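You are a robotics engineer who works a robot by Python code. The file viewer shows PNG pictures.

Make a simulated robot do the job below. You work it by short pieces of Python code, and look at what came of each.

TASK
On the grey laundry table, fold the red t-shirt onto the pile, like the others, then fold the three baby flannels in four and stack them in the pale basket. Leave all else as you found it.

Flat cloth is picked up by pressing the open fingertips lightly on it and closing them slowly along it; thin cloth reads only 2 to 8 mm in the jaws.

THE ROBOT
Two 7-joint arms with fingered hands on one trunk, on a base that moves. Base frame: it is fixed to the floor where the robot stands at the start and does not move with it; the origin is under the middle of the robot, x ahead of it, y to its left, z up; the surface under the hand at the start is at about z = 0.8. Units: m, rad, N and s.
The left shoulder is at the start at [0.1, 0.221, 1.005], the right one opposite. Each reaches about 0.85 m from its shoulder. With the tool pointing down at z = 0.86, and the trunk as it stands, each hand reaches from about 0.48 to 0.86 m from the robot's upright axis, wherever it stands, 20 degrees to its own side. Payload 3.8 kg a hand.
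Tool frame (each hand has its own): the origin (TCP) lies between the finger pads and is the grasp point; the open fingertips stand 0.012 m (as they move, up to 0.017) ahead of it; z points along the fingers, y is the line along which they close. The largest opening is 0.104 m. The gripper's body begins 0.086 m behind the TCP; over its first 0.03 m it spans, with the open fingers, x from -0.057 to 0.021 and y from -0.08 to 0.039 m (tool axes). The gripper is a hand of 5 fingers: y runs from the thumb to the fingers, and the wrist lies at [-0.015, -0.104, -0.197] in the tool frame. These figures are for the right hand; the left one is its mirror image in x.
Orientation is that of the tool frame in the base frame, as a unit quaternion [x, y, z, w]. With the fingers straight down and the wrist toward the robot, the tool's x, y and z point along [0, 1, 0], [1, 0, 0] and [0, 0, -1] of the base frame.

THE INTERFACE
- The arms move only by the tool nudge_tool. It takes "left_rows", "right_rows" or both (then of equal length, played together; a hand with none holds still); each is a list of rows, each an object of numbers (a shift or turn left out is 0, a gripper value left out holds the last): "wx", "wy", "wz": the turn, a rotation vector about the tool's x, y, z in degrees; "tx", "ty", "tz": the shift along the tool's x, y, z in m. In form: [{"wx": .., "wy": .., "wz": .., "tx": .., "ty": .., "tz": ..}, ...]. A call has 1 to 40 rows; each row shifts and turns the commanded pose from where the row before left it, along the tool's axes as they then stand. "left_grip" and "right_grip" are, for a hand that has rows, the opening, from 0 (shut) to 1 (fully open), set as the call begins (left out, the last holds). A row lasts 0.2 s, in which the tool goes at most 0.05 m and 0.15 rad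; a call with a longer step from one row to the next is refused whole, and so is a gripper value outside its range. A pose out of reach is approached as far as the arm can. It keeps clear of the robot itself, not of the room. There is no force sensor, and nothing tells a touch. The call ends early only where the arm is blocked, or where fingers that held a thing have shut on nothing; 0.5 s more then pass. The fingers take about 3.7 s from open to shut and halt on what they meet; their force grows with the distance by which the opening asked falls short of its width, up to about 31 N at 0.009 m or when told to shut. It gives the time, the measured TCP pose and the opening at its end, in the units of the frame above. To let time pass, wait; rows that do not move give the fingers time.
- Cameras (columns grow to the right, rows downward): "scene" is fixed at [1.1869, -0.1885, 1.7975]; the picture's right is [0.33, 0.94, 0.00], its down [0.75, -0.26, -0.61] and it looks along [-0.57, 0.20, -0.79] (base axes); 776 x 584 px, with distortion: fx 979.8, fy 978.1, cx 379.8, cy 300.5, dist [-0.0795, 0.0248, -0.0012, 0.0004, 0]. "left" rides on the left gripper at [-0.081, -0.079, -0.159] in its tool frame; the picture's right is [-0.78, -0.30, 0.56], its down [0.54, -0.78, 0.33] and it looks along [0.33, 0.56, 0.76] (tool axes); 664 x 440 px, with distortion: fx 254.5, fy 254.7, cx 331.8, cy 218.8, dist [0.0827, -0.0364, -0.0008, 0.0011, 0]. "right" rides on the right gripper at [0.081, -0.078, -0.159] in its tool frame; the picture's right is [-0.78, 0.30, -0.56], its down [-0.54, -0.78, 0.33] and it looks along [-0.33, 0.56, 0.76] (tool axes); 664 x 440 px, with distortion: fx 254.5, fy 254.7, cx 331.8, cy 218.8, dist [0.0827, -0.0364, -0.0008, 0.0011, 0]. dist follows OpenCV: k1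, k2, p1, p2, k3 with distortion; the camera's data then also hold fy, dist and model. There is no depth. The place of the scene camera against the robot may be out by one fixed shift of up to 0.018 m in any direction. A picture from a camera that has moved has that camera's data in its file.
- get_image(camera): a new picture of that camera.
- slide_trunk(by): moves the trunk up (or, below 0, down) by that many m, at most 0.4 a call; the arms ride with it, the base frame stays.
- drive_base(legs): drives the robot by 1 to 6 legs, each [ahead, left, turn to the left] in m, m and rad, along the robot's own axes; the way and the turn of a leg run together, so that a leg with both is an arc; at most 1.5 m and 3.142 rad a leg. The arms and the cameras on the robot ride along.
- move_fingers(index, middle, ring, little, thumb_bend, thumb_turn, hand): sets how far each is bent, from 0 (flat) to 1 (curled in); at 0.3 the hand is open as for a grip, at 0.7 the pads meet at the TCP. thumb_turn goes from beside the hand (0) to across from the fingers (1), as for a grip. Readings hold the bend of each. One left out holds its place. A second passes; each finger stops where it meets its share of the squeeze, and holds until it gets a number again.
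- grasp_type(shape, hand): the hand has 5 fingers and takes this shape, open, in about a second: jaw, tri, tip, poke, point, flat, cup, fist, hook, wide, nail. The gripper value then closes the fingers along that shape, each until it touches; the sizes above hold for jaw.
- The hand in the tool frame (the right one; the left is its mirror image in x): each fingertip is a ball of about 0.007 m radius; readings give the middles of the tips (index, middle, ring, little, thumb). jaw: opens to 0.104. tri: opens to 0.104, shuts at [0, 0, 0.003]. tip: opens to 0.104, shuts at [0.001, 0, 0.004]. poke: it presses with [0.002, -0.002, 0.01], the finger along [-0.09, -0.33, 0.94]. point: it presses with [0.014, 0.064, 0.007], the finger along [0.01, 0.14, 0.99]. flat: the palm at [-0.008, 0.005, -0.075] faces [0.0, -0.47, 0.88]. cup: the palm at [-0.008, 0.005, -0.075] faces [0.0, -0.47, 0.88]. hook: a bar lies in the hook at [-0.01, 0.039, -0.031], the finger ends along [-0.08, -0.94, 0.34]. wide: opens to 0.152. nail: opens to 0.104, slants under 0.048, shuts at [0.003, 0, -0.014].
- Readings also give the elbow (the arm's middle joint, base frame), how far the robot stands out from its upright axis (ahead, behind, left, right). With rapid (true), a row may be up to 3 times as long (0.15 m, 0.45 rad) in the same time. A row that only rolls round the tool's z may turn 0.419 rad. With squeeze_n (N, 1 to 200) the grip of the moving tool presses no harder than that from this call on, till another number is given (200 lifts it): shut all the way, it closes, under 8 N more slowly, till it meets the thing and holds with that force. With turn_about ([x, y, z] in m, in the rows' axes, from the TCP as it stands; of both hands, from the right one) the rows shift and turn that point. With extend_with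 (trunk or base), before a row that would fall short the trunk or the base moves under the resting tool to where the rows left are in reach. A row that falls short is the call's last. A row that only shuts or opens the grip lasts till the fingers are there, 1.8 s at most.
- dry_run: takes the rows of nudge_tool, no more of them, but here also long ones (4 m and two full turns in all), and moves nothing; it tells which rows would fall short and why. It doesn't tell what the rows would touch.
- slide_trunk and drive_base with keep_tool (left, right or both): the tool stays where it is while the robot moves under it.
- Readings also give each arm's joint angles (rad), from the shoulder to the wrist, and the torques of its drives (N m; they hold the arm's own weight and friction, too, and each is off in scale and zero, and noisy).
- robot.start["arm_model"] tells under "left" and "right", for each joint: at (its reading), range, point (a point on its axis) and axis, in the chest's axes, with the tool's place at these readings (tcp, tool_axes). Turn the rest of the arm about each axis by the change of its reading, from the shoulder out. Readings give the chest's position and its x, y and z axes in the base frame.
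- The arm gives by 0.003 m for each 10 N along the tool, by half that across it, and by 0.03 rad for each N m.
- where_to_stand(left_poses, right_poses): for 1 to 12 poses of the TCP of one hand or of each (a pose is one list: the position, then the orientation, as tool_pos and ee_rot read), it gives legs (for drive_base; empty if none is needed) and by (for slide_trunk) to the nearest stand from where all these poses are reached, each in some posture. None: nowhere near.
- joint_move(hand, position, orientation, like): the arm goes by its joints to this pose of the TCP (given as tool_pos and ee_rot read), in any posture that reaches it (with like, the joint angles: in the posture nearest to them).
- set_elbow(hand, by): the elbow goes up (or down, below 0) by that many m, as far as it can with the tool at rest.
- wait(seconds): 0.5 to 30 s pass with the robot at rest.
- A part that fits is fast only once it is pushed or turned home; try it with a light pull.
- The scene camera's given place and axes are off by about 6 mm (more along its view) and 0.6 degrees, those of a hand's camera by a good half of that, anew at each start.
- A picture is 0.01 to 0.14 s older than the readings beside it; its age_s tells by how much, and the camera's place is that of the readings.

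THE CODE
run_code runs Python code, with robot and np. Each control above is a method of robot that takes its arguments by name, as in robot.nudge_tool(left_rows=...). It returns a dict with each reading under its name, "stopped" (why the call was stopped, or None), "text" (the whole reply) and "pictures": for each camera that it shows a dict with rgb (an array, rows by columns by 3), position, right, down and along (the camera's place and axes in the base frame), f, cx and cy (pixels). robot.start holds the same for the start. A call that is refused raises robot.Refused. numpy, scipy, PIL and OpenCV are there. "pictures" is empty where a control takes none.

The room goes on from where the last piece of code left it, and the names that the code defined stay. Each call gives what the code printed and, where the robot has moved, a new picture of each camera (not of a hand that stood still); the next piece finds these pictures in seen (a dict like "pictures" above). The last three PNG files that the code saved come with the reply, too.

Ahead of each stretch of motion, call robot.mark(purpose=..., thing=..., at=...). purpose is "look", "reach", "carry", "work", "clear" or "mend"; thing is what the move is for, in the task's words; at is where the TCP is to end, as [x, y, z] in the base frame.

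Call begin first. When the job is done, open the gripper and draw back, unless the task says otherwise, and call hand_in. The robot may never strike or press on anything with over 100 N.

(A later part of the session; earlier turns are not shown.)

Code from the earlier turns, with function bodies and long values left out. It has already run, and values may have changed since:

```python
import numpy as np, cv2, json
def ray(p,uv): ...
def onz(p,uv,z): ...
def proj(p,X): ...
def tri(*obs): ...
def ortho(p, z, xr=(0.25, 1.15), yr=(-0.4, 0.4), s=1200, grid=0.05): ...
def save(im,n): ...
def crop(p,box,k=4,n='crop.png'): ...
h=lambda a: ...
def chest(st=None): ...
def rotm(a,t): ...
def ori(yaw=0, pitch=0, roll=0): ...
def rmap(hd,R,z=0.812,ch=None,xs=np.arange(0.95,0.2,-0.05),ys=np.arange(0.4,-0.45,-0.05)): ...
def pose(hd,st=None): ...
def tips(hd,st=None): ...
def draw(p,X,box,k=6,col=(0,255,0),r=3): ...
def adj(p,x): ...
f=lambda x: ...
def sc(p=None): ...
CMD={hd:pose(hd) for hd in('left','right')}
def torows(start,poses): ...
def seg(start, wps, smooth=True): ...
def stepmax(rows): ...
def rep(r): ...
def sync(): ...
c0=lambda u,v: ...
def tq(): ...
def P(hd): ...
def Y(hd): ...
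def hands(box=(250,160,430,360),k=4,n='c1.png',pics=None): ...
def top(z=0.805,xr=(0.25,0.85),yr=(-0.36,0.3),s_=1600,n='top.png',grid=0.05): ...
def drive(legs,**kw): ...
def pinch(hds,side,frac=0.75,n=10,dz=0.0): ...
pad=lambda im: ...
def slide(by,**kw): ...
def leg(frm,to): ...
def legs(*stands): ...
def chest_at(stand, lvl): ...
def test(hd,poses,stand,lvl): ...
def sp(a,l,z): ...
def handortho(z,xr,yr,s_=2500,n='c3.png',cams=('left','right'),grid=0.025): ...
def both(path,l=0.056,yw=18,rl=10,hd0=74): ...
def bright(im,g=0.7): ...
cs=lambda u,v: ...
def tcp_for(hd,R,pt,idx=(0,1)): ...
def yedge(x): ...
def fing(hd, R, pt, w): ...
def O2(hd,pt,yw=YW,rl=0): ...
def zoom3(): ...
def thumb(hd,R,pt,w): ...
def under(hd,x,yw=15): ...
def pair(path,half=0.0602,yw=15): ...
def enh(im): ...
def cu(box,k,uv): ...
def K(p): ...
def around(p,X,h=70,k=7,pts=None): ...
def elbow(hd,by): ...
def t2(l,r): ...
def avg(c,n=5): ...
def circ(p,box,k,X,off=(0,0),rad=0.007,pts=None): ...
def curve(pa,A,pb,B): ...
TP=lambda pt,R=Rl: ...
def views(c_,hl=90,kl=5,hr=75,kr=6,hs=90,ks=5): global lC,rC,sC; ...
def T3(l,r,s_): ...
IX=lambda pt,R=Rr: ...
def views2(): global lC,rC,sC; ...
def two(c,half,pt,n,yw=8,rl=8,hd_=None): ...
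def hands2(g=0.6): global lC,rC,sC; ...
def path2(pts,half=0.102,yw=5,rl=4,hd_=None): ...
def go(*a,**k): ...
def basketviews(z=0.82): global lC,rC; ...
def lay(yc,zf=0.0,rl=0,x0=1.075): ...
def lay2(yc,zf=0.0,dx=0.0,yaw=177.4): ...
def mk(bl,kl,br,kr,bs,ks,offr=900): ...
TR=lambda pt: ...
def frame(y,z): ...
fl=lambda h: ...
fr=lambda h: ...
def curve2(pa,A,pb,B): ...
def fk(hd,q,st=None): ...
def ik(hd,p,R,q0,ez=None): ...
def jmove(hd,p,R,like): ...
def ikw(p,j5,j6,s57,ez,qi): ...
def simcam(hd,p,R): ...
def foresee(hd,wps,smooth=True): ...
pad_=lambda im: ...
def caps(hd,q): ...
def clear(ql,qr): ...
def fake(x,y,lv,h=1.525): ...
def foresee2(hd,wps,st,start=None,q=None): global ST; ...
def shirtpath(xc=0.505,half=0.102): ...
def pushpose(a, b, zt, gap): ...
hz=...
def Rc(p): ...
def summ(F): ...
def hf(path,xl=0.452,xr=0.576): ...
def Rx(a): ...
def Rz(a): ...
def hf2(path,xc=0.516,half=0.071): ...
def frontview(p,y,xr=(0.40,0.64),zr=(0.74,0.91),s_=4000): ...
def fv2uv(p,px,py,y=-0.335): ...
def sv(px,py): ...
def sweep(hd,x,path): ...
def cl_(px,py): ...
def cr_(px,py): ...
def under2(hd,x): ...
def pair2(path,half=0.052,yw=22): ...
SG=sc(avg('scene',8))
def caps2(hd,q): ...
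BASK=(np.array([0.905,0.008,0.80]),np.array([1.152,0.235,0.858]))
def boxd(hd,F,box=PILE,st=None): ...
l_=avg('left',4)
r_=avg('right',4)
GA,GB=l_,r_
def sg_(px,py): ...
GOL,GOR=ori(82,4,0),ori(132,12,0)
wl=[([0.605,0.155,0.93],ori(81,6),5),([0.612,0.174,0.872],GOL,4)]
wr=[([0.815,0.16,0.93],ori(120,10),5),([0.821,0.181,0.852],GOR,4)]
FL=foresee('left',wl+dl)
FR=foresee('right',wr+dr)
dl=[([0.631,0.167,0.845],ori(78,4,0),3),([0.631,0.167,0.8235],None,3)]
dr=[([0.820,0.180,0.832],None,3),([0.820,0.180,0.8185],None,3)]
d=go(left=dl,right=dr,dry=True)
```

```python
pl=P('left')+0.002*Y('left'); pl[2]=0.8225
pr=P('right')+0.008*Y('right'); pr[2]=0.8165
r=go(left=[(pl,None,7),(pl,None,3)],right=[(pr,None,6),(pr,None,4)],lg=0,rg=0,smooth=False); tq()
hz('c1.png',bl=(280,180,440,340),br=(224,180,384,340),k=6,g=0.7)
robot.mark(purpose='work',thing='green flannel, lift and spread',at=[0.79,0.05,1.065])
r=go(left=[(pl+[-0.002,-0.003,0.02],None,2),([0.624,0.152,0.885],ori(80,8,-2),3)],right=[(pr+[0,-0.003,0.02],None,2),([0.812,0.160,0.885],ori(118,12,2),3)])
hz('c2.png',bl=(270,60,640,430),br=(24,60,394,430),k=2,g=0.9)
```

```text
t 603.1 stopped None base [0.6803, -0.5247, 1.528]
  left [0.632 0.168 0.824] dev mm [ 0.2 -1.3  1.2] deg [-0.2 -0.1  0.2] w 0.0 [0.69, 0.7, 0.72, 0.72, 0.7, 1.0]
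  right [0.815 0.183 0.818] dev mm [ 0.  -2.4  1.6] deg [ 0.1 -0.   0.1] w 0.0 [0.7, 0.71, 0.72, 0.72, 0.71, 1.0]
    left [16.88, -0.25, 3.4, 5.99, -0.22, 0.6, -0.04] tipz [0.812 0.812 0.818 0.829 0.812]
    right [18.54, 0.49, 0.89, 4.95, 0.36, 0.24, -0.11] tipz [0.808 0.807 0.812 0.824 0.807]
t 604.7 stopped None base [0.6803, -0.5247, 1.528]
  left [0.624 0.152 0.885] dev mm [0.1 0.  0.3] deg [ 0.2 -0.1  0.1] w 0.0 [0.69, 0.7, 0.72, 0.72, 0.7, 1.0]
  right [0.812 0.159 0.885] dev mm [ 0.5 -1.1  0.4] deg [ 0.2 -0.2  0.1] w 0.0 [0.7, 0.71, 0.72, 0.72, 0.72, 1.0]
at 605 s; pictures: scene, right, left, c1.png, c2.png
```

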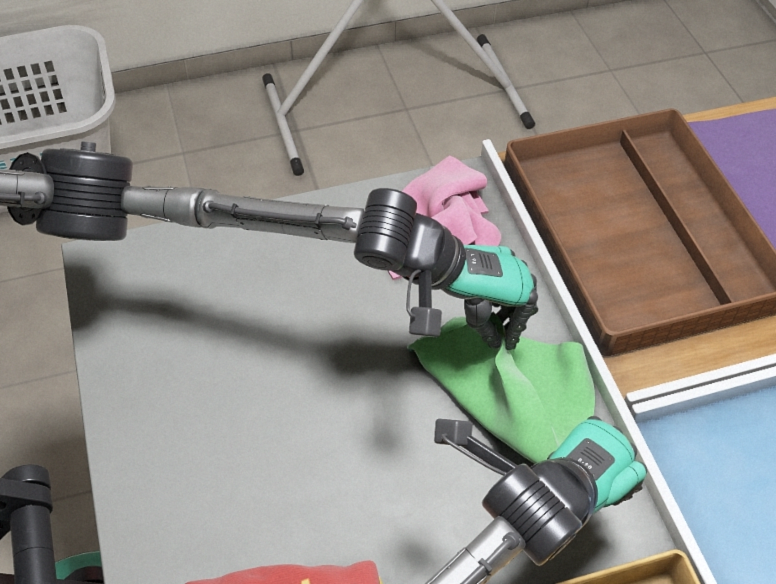

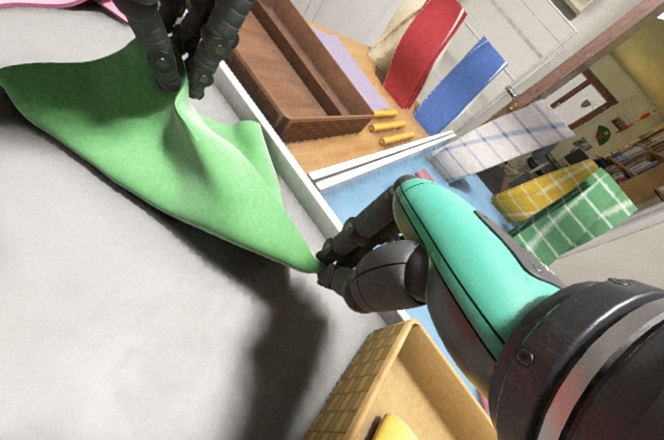

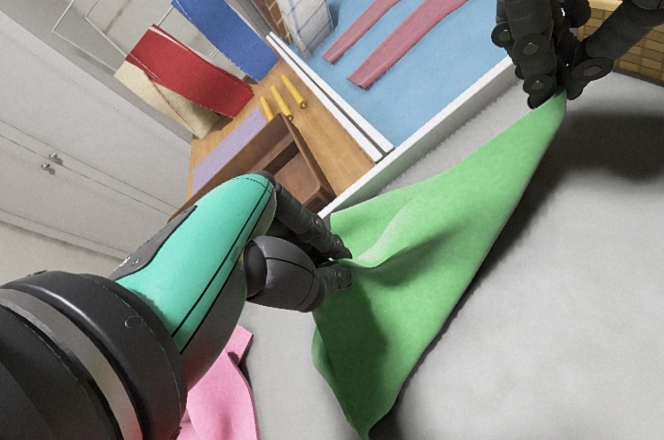

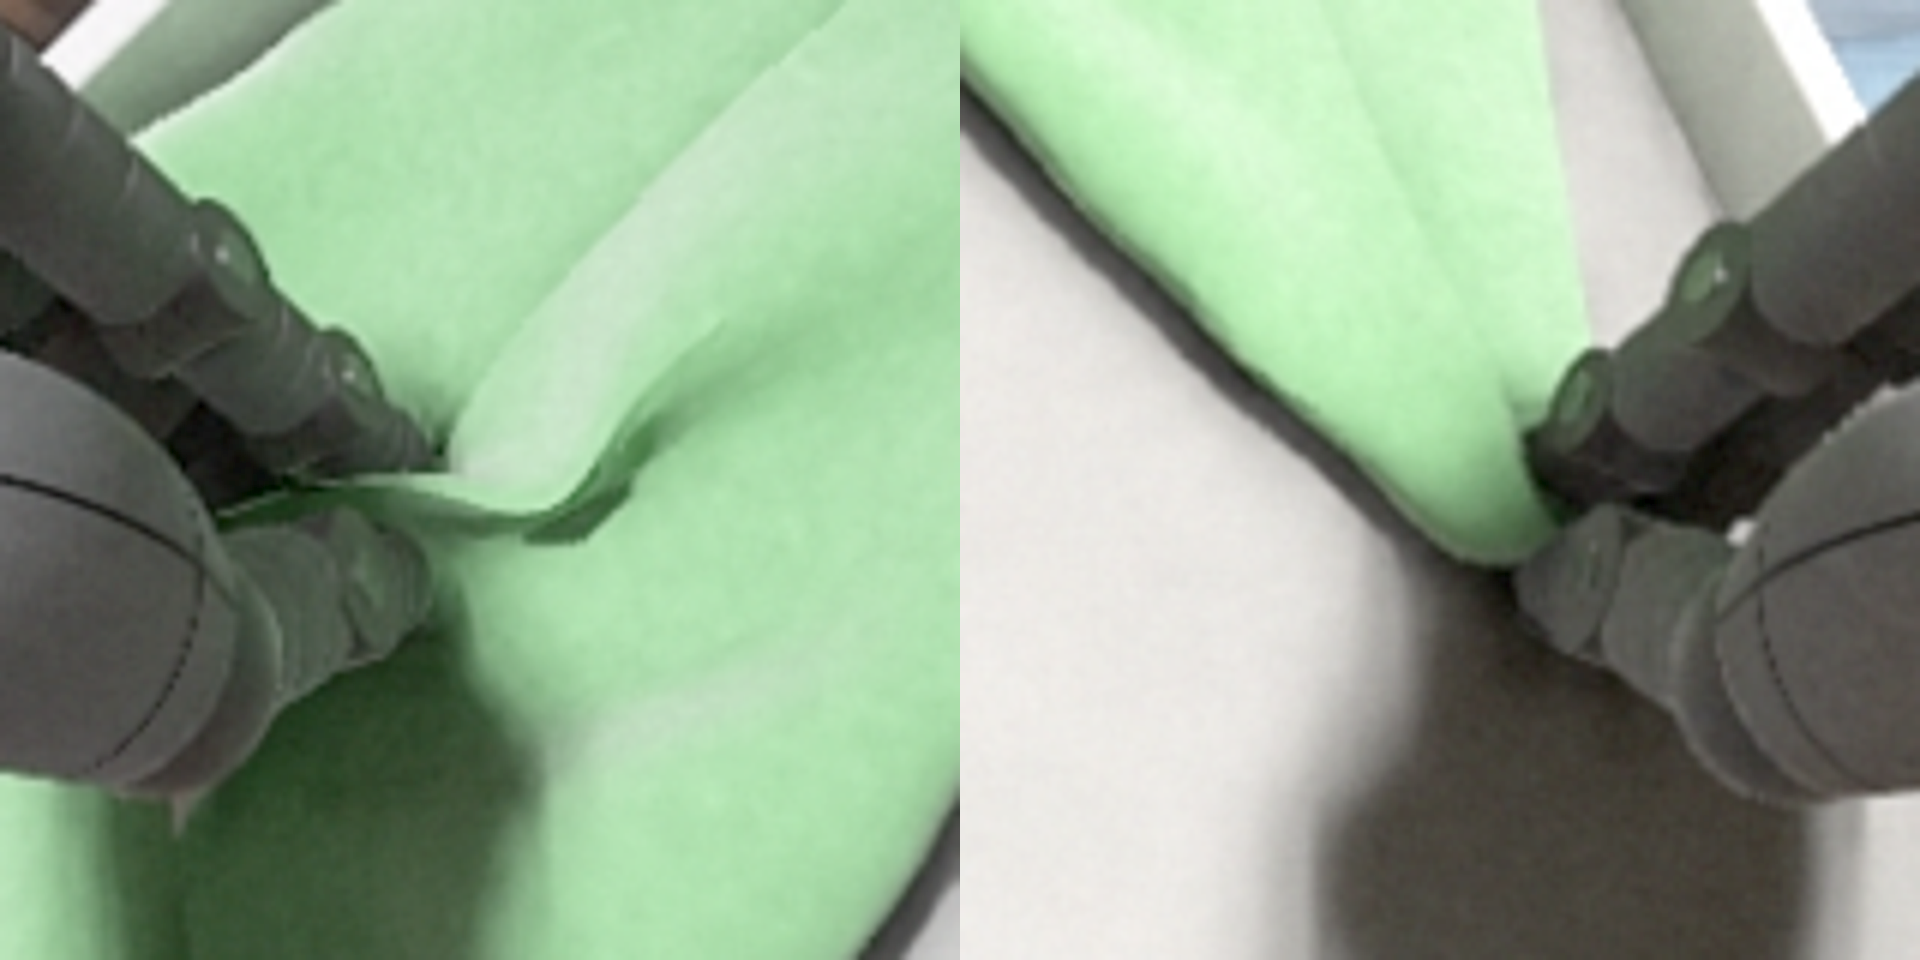

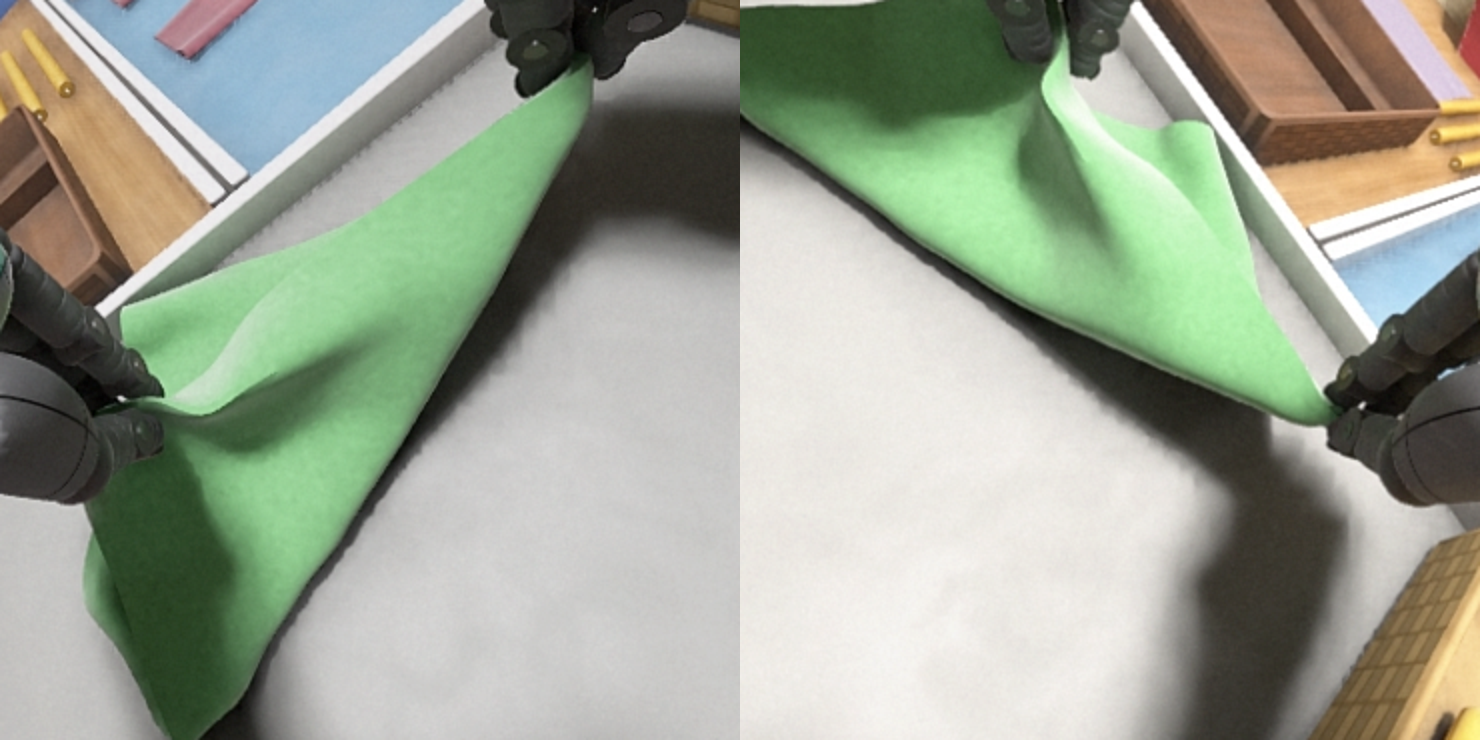

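```python
HD=87.4
a,b=two([0.70,0.07,1.068],0.099,15,5,yw=5,rl=4)
wl=[([0.61,0.12,0.975],ori(82,12,-3),5),a]; wr=[([0.804,0.118,0.975],ori(104,14,3),5),b]
FL=foresee('left',wl); FR=foresee('right',wr); print(summ(FL),summ(FR),boxd('right',FR),min(clear(p[4:],q[4:]) for p,q in zip(FL,FR)))
d=go(left=wl,right=wr,dry=True)
if 'every row is in reach' in d['text']:
    r=go(left=wl,right=wr)
    hz('c2.png',bl=(230,60,664,440),br=(0,60,434,440),k=2,g=0.8)
```

```text
ez 1.029 err 0.000 q4max 1.86 q6 -1.45..-1.07 q1 0.93..0.98 ez 1.037 err 0.000 q4max 1.85 q6 -1.46..-0.87 q1 0.93..0.99 0.081 0.029645822397378216
{'left_rows': array([0.021, 0.016]), 'right_rows': array([0.022, 0.049])}
every row is in reach
left fingertips at the last pose, as now bent (base frame): [[0.608, 0.078, 1.065], [0.59, 0.082, 1.063], [0.574, 0.078, 1.067], [0.558, 0.078, 1.077], [0.6, 0.065, 1.062]]
right fingertips at the last pose, as now bent (base frame): [[0.792, 0.068, 1.066], [0.81, 0.067, 1.065], [0.826, 0.065, 1.067], [0.842, 0.065, 1.078], [0.8, 0.058, 1.064]]
t 608.0 stopped None base [0.6803, -0.5247, 1.528]
  left [0.601 0.074 1.068] dev mm [-0.1 -0.2  0.1] deg [ 0.   0.1 -0.1] w 0.0 [0.69, 0.7, 0.72, 0.72, 0.7, 1.0]
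  right [0.799 0.064 1.069] dev mm [ 0.3 -1.4  1. ] deg [-0.1  0.1  0.1] w 0.0 [0.7, 0.71, 0.72, 0.72, 0.72, 1.0]
at 609 s; pictures: scene, right, left, c2.png
```

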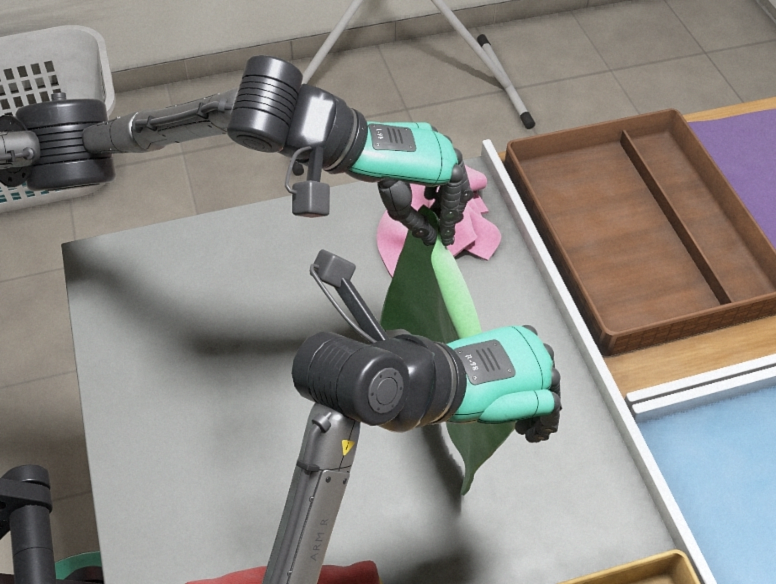

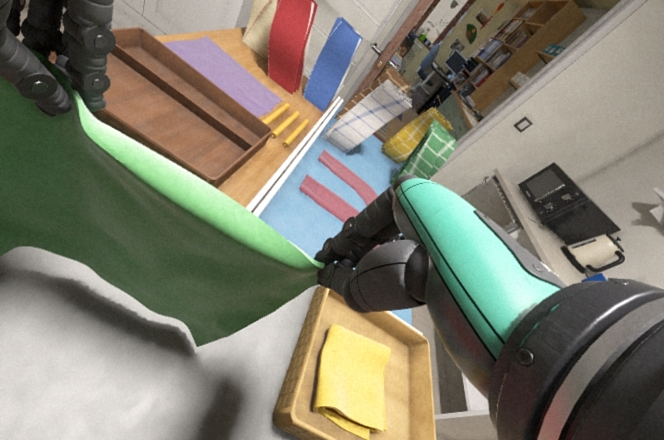

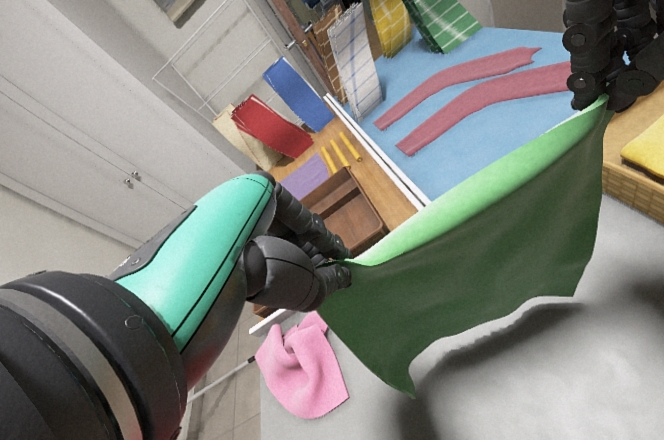

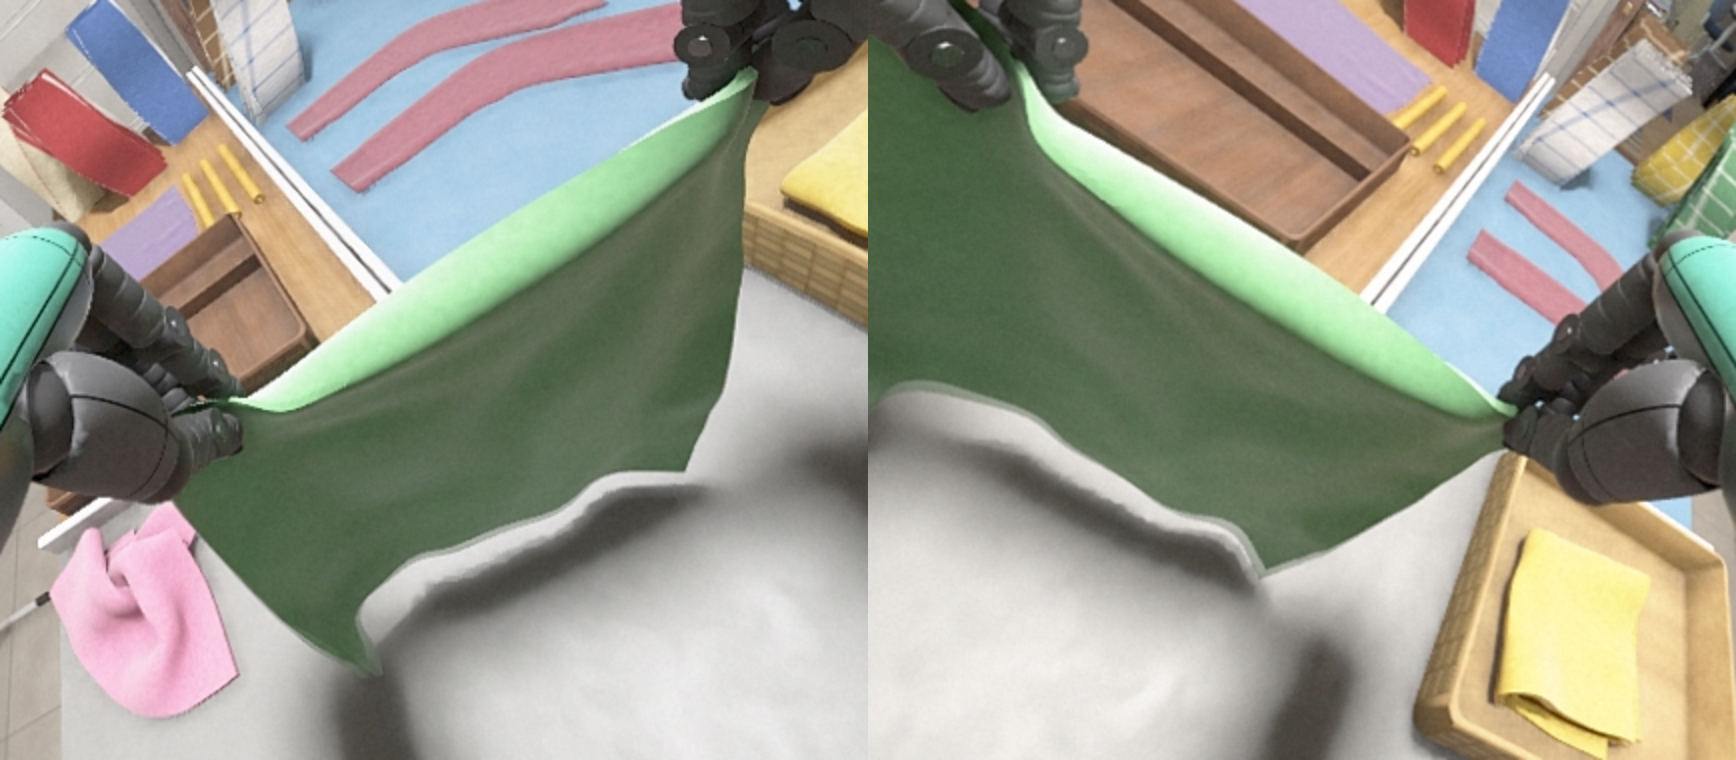

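```python
print('F',tri((l_,(573,295)),(r_,(197,347))))
def layout(xc,y0,half=0.099):
    t=lambda y: xc+(y-y0)*0.0454
    return path2([([t(y0),y0+0.015,1.04],13,3),([t(y0+0.055),y0+0.055,1.012],10,3),([t(y0+0.1),y0+0.10,0.975],8,3),([t(y0+0.14),y0+0.14,0.94],8,3)],half)
def layback(xc,h,half=0.099,pts=((0.113,0.918,15),(0.068,0.888,25),(0.036,0.856,33),(0.020,0.834,38))):
    return path2([([xc+d*0.0454,h+d,z],pt,3) for d,z,pt in pts],half)
bx,by=0.53,-0.68
xc,y0=0.55,-0.087
for hd in('left','right'):
    st=(P(hd)+[bx-0.6803,by+0.5247,0],CMD[hd][1]); fk_=fake(bx,by,0.17)
    G=foresee2(hd,layout(xc,y0)[hd]+layback(xc,y0)[hd],fk_,start=st); print(hd,summ(G),boxd(hd,G,st=fk_),G[-1])
```

```text
F (array([0.768, 0.062, 0.8  ]), [0.0004, 0.0004])
left ez 0.933 err 0.000 q4max 1.86 q6 -1.45..-0.50 q1 0.31..1.14 0.263 [ 0.226 -0.541  0.933  0.     0.315  0.363 -0.555  1.623 -0.454 -0.501  0.977]
right ez 0.936 err 0.000 q4max 1.85 q6 -1.45..-0.54 q1 0.35..1.16 0.054 [ 0.847 -0.561  0.936  0.     0.353  0.371 -0.622  1.612 -0.502 -0.537  1.061]
at 609 s; pictures: none, as the robot has not moved
```

```python
robot.mark(purpose='work',thing='green flannel, fold in half',at=[0.65,-0.07,0.83])
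a,b=two([0.70,0.07,1.088],0.100,15,2,yw=5,rl=4)
r=go(left=[a],right=[b])
r=drive(legs((0.53,-0.68,1.525)))
hz('c2.png',bl=(230,60,664,440),br=(0,60,434,440),k=2,g=0.8)
s=sc(); save(bright(crop(s,(130,130,380,480),3,None),0.7),'c1.png')
```

```text
t 610.2 stopped None base [0.6803, -0.5247, 1.528]
  left [0.6   0.074 1.089] dev mm [ 0.2 -0.7  1.1] deg [ 0.   0.1 -0.1] w 0.0 [0.68, 0.7, 0.72, 0.72, 0.7, 1.0]
  right [0.8   0.064 1.089] dev mm [ 0.  -1.5  0.7] deg [-0.1  0.1  0.1] w 0.0 [0.7, 0.71, 0.72, 0.72, 0.72, 1.0]
t 612.4 stopped None base [0.5263, -0.6817, 1.531]
  left [ 0.448 -0.084  1.088] dev mm [0. 0. 0.] deg [0. 0. 0.] w 0.0 [0.68, 0.7, 0.72, 0.72, 0.7, 1.0]
  right [ 0.647 -0.093  1.088] dev mm [0. 0. 0.] deg [0. 0. 0.] w 0.0 [0.7, 0.71, 0.72, 0.72, 0.72, 1.0]
at 614 s; pictures: scene, right, left, c2.png, c1.png
```

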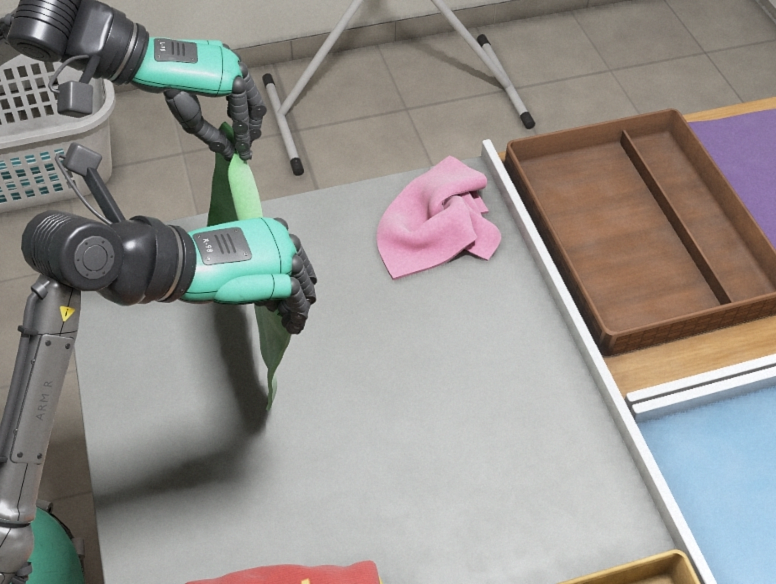

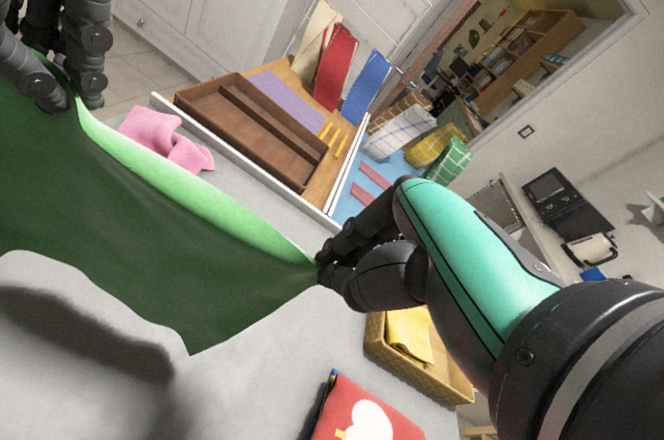

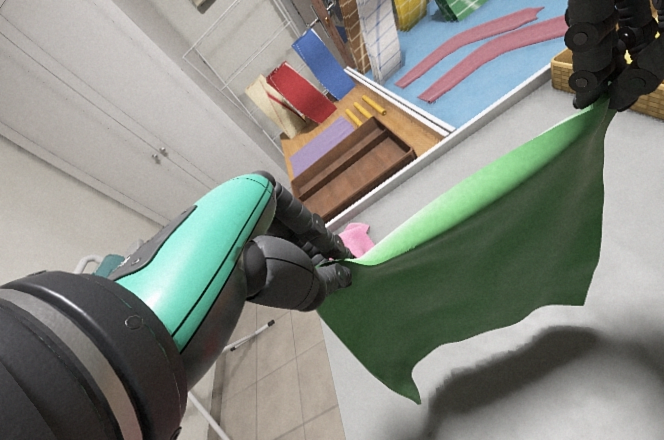

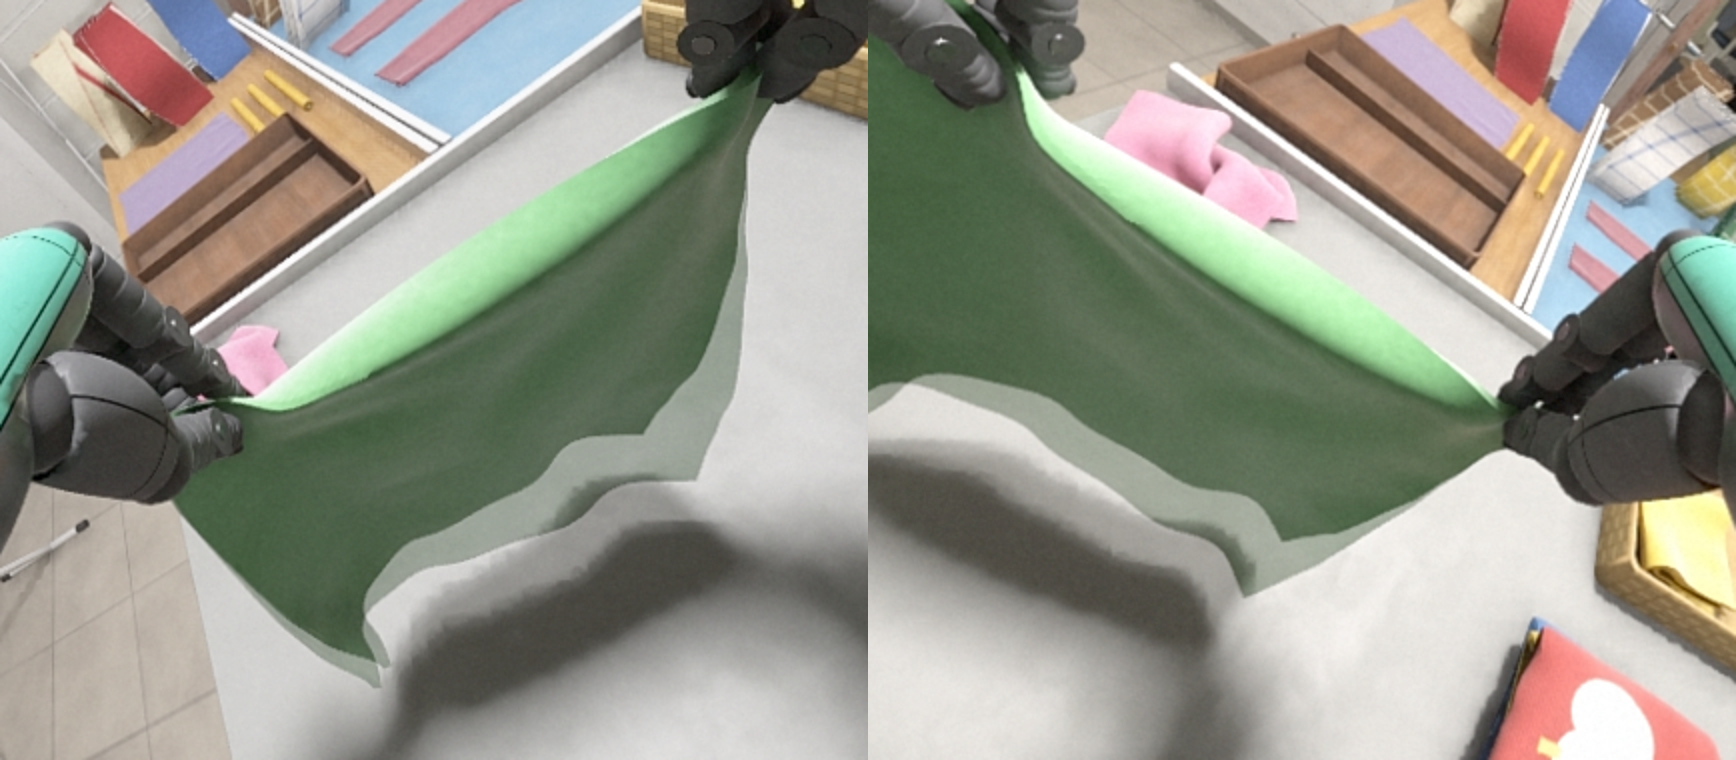

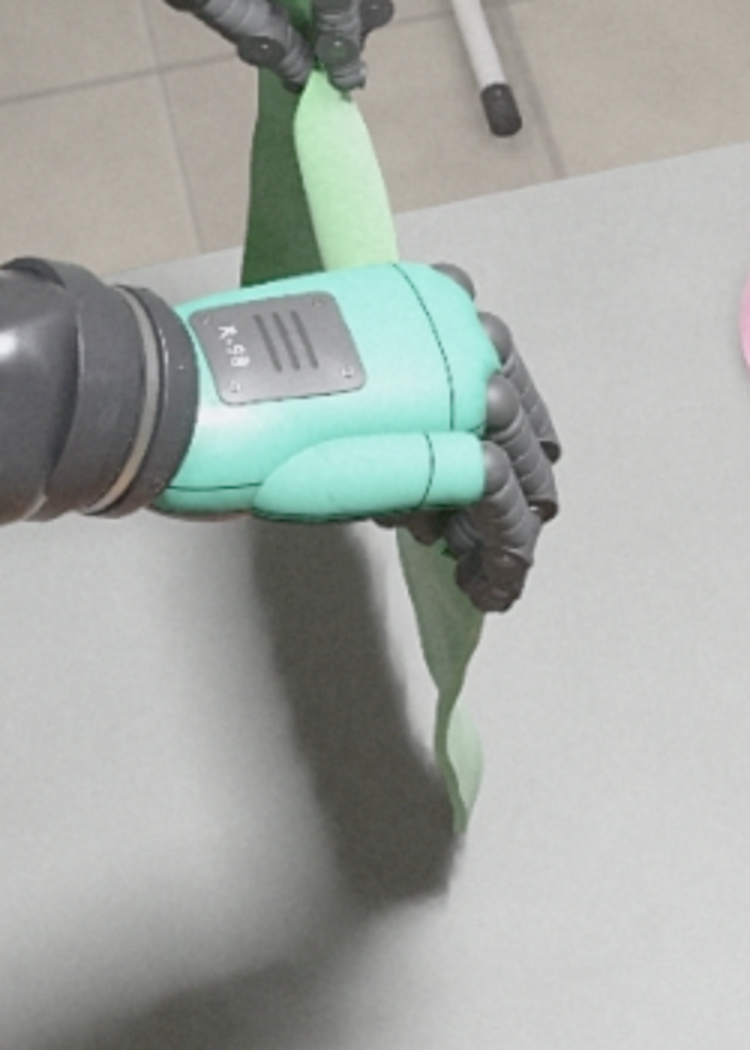

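```python
l_=avg('left',1); r_=avg('right',1); s=sc()
def ony(p,uv,y):
    d=ray(p,uv); o=np.array(p['position']); return o+d*((y-o[1])/d[:,1])[:,None]
save(np.hstack([frontview(l_,-0.092,xr=(0.36,0.70),zr=(0.79,1.11),s_=2800),frontview(r_,-0.092,xr=(0.36,0.70),zr=(0.79,1.11),s_=2800)]),'c3.png')
save(bright(crop(s,(190,100,290,230),8,None),0.8),'c1.png')
```

```text
at 617 s; pictures: c3.png, c1.png
```

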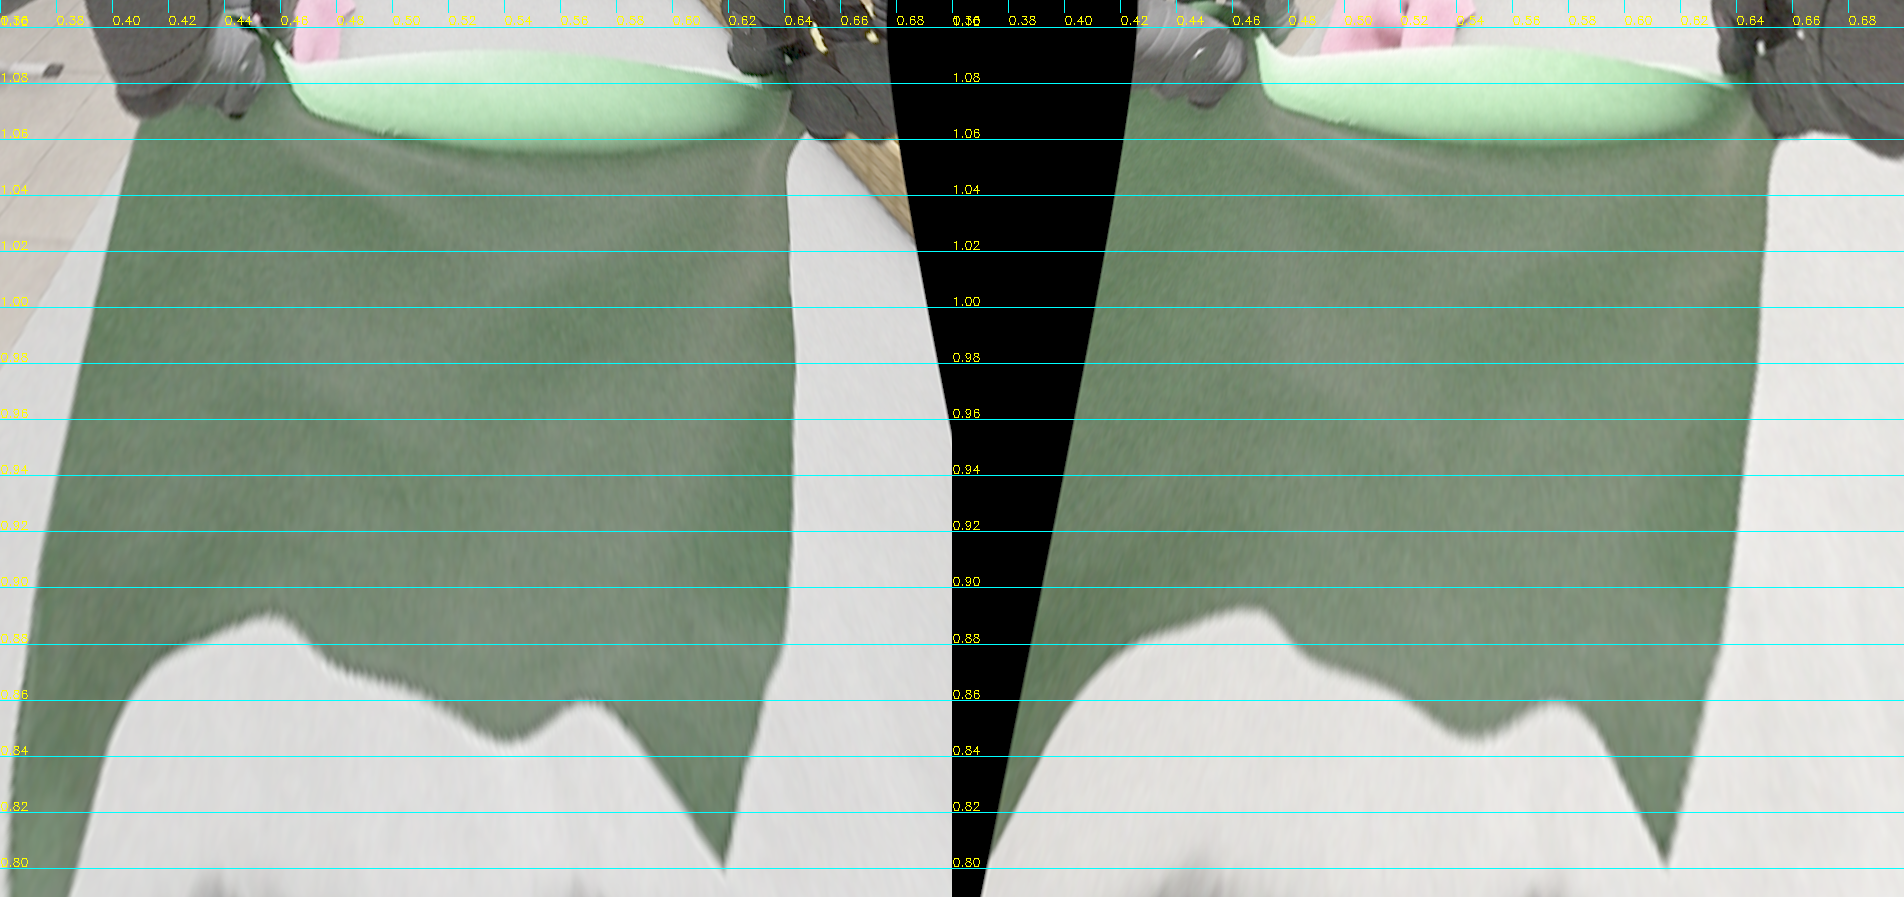

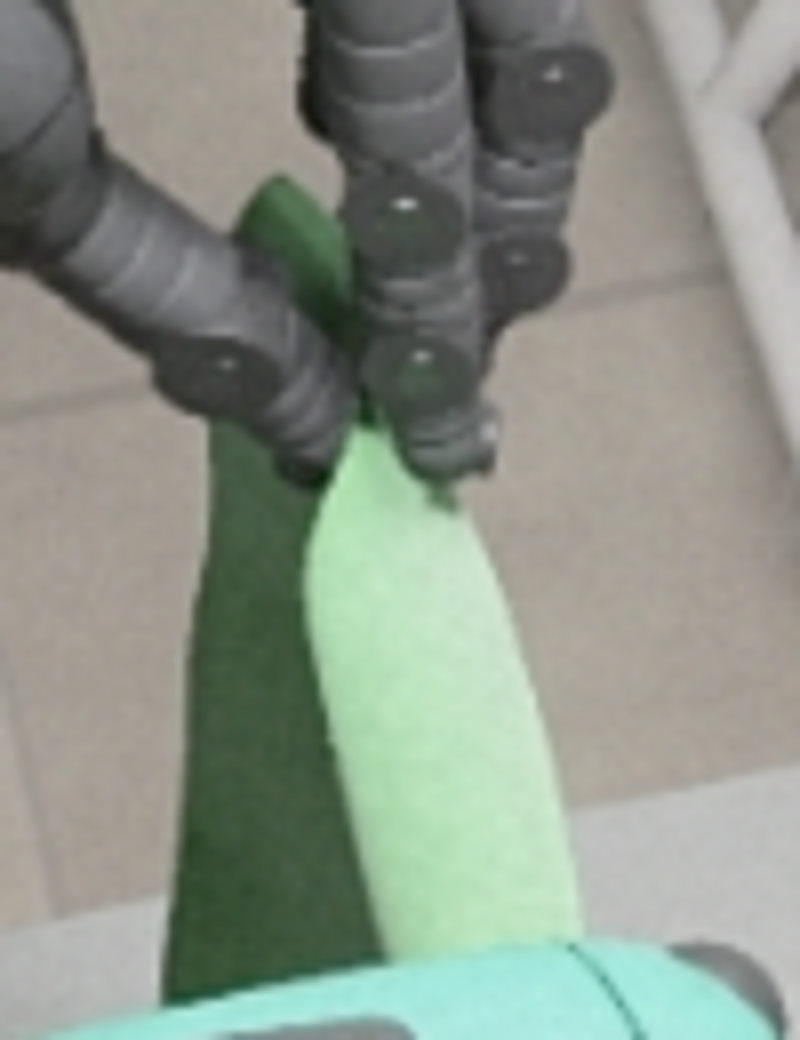

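```python
xc,y0=0.548,-0.088
def two2(y,z,pt,n,dl=(0,-0.03),half=0.099,xo=0):
    a,b=two([xc+xo+(y-y0)*0.0454,y,z],half,pt,n,5,4)
    return (a[0]+[0,dl[0],dl[1]],a[1],n),b
def pth(L): return dict(left=[x[0] for x in L],right=[x[1] for x in L])
w=pth([two2(y0,1.080,14,3),two2(y0+0.015,1.052,13,3),two2(y0+0.055,1.022,10,3),two2(y0+0.10,0.982,8,3),two2(y0+0.14,0.945,8,3)])
d=go(**w,dry=True)
if 'every row is in reach' in d['text']:
    r=go(**w)
    handortho(0.806,(0.36,0.72),(-0.16,0.10),2200,cams=('left','right','scene'))
```

```text
{'left_rows': array([0.021, 0.017]), 'right_rows': array([0.021, 0.017])}
every row is in reach
left fingertips at the last pose, as now bent (base frame): [[0.463, 0.058, 0.912], [0.444, 0.062, 0.91], [0.428, 0.059, 0.914], [0.412, 0.06, 0.925], [0.454, 0.045, 0.911]]
right fingertips at the last pose, as now bent (base frame): [[0.645, 0.05, 0.943], [0.663, 0.049, 0.941], [0.679, 0.047, 0.944], [0.695, 0.049, 0.955], [0.653, 0.041, 0.942]]
t 620.9 stopped None base [0.5264, -0.6816, 1.531]
  left [0.456 0.056 0.916] dev mm [ 0.2 -1.   1.2] deg [-0.1  0.1 -0.1] w 0.0 [0.68, 0.7, 0.72, 0.72, 0.7, 1.0]
  right [0.652 0.047 0.946] dev mm [-1.5 -0.7  0.5] deg [-0.   0.2  0.1] w 0.0 [0.7, 0.71, 0.72, 0.72, 0.72, 1.0]
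at 621 s; pictures: scene, right, left, c3.png
```

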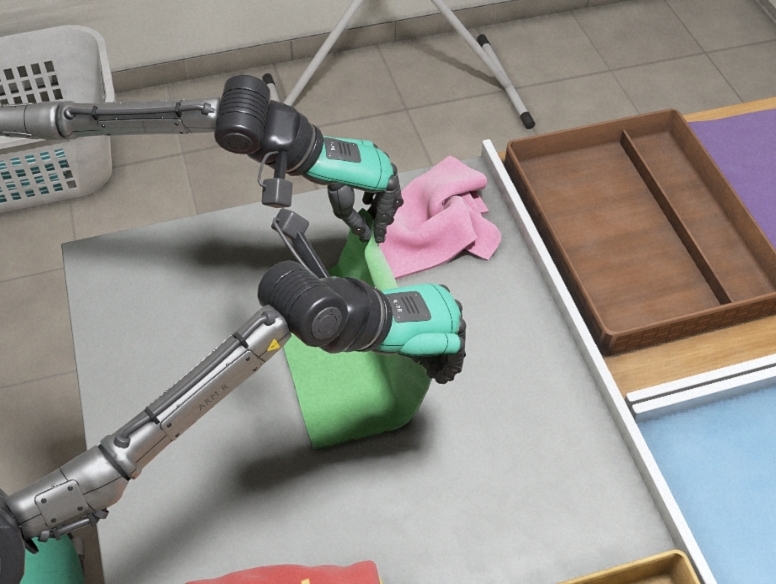

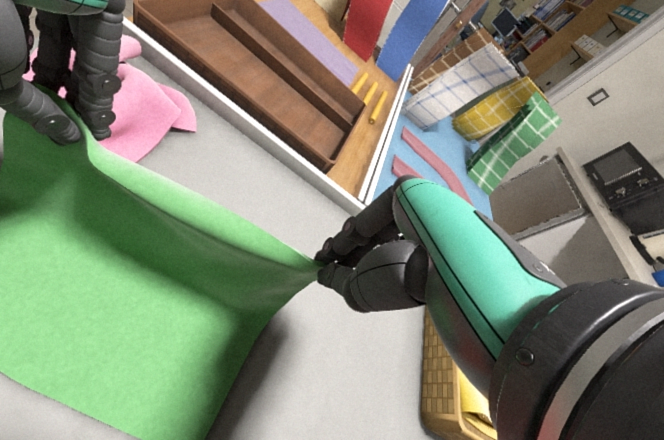

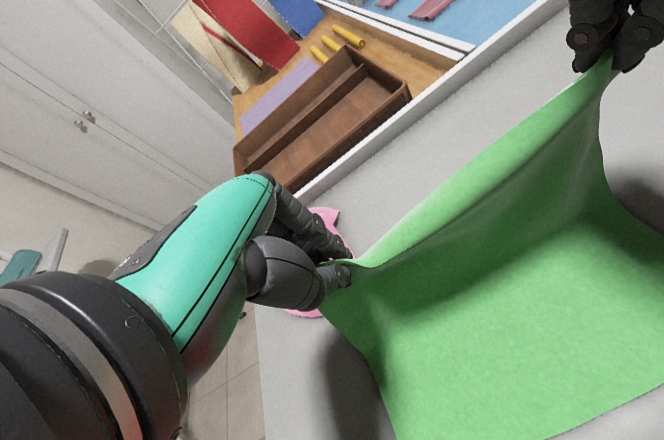

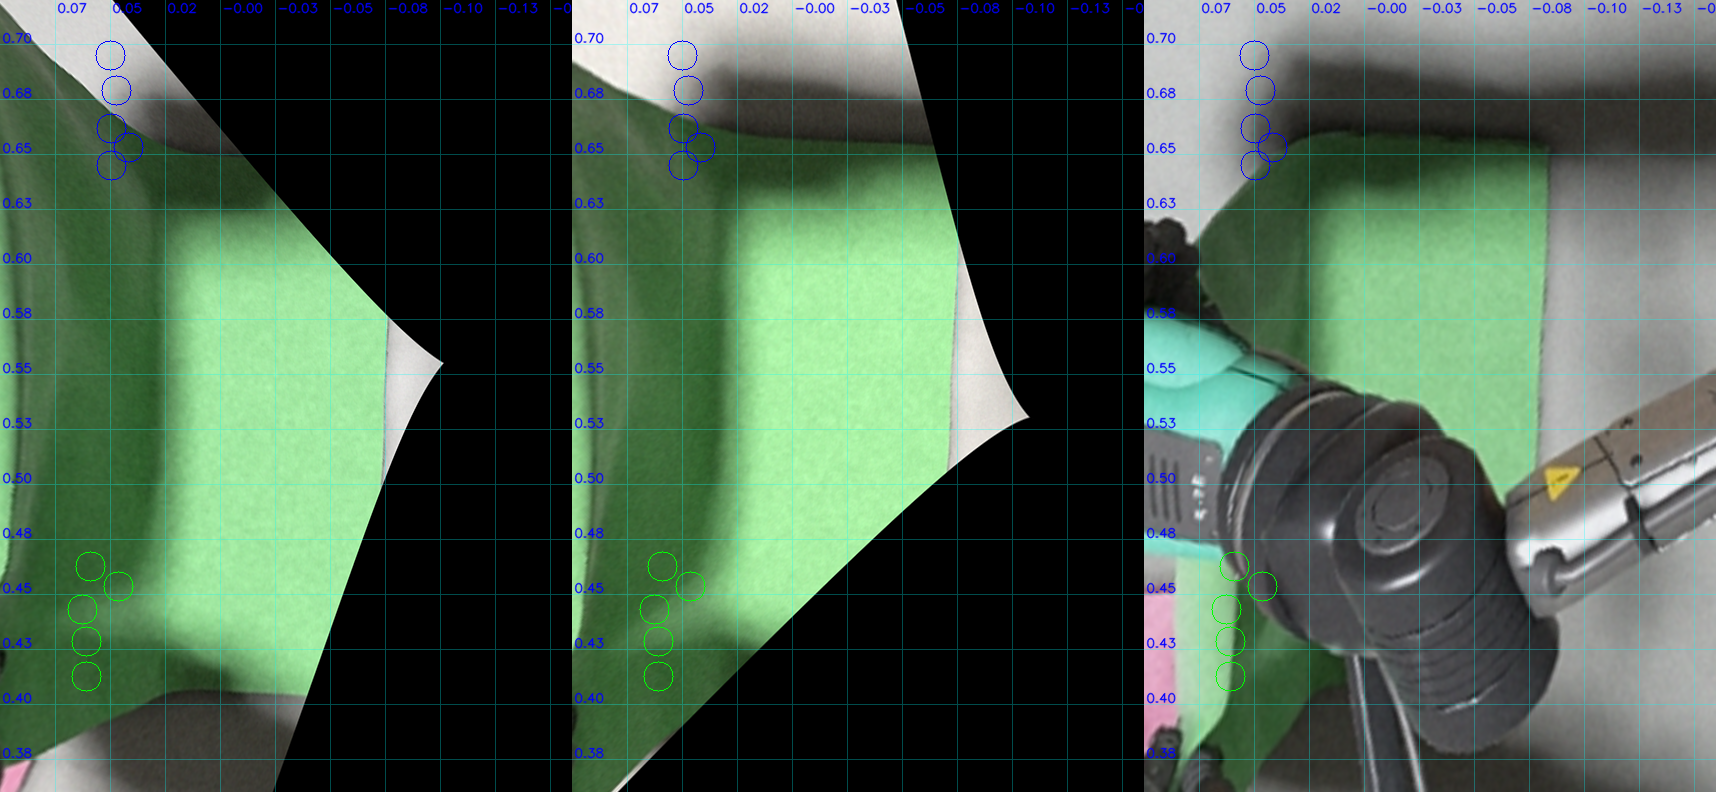

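```python
h=-0.076
w=pth([two2(h+0.108,0.925,15,3,(0.002,-0.03),xo=-0.001),two2(h+0.064,0.895,25,3,(0.016,-0.025),xo=-0.001),two2(h+0.030,0.860,33,3,(0.026,-0.012),xo=-0.001),two2(h+0.012,0.834,38,3,(0.029,0.0),xo=-0.001)])
F={hd:foresee(hd,w[hd]) for hd in w}; print(summ(F['left']),summ(F['right']),boxd('right',F['right']))
d=go(**w,dry=True)
if 'every row is in reach' in d['text'] and boxd('right',F['right'])>0.02:
    r=go(**w)
    handortho(0.808,(0.36,0.72),(-0.16,0.10),2200,cams=('left','right','scene'))
    hz('c2.png',bl=(280,40,664,400),br=(0,40,384,400),k=2,g=0.8)
```

```text
ez 0.937 err 0.000 q4max 1.46 q6 -0.91..-0.43 q1 0.41..1.08 ez 0.936 err 0.000 q4max 1.59 q6 -0.98..-0.51 q1 0.36..1.12 0.057
{'left_rows': array([0.014, 0.058]), 'right_rows': array([0.019, 0.058])}
every row is in reach
left fingertips at the last pose, as now bent (base frame): [[0.456, -0.027, 0.834], [0.438, -0.022, 0.832], [0.422, -0.027, 0.833], [0.405, -0.031, 0.842], [0.448, -0.038, 0.826]]
right fingertips at the last pose, as now bent (base frame): [[0.639, -0.065, 0.834], [0.657, -0.065, 0.832], [0.673, -0.068, 0.833], [0.689, -0.072, 0.843], [0.647, -0.072, 0.829]]
t 623.9 stopped None base [0.5265, -0.6816, 1.531]
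  left [ 0.449 -0.032  0.835] dev mm [-0.6 -1.3  0.7] deg [-0.   0.1 -0.1] w 0.0 [0.68, 0.69, 0.72, 0.72, 0.71, 1.0]
  right [ 0.646 -0.07   0.835] dev mm [-1.4 -1.2  1.2] deg [ 0.2 -0.1 -0.1] w 0.0 [0.7, 0.71, 0.72, 0.72, 0.72, 1.0]
at 624 s; pictures: scene, right, left, c3.png, c2.png
```

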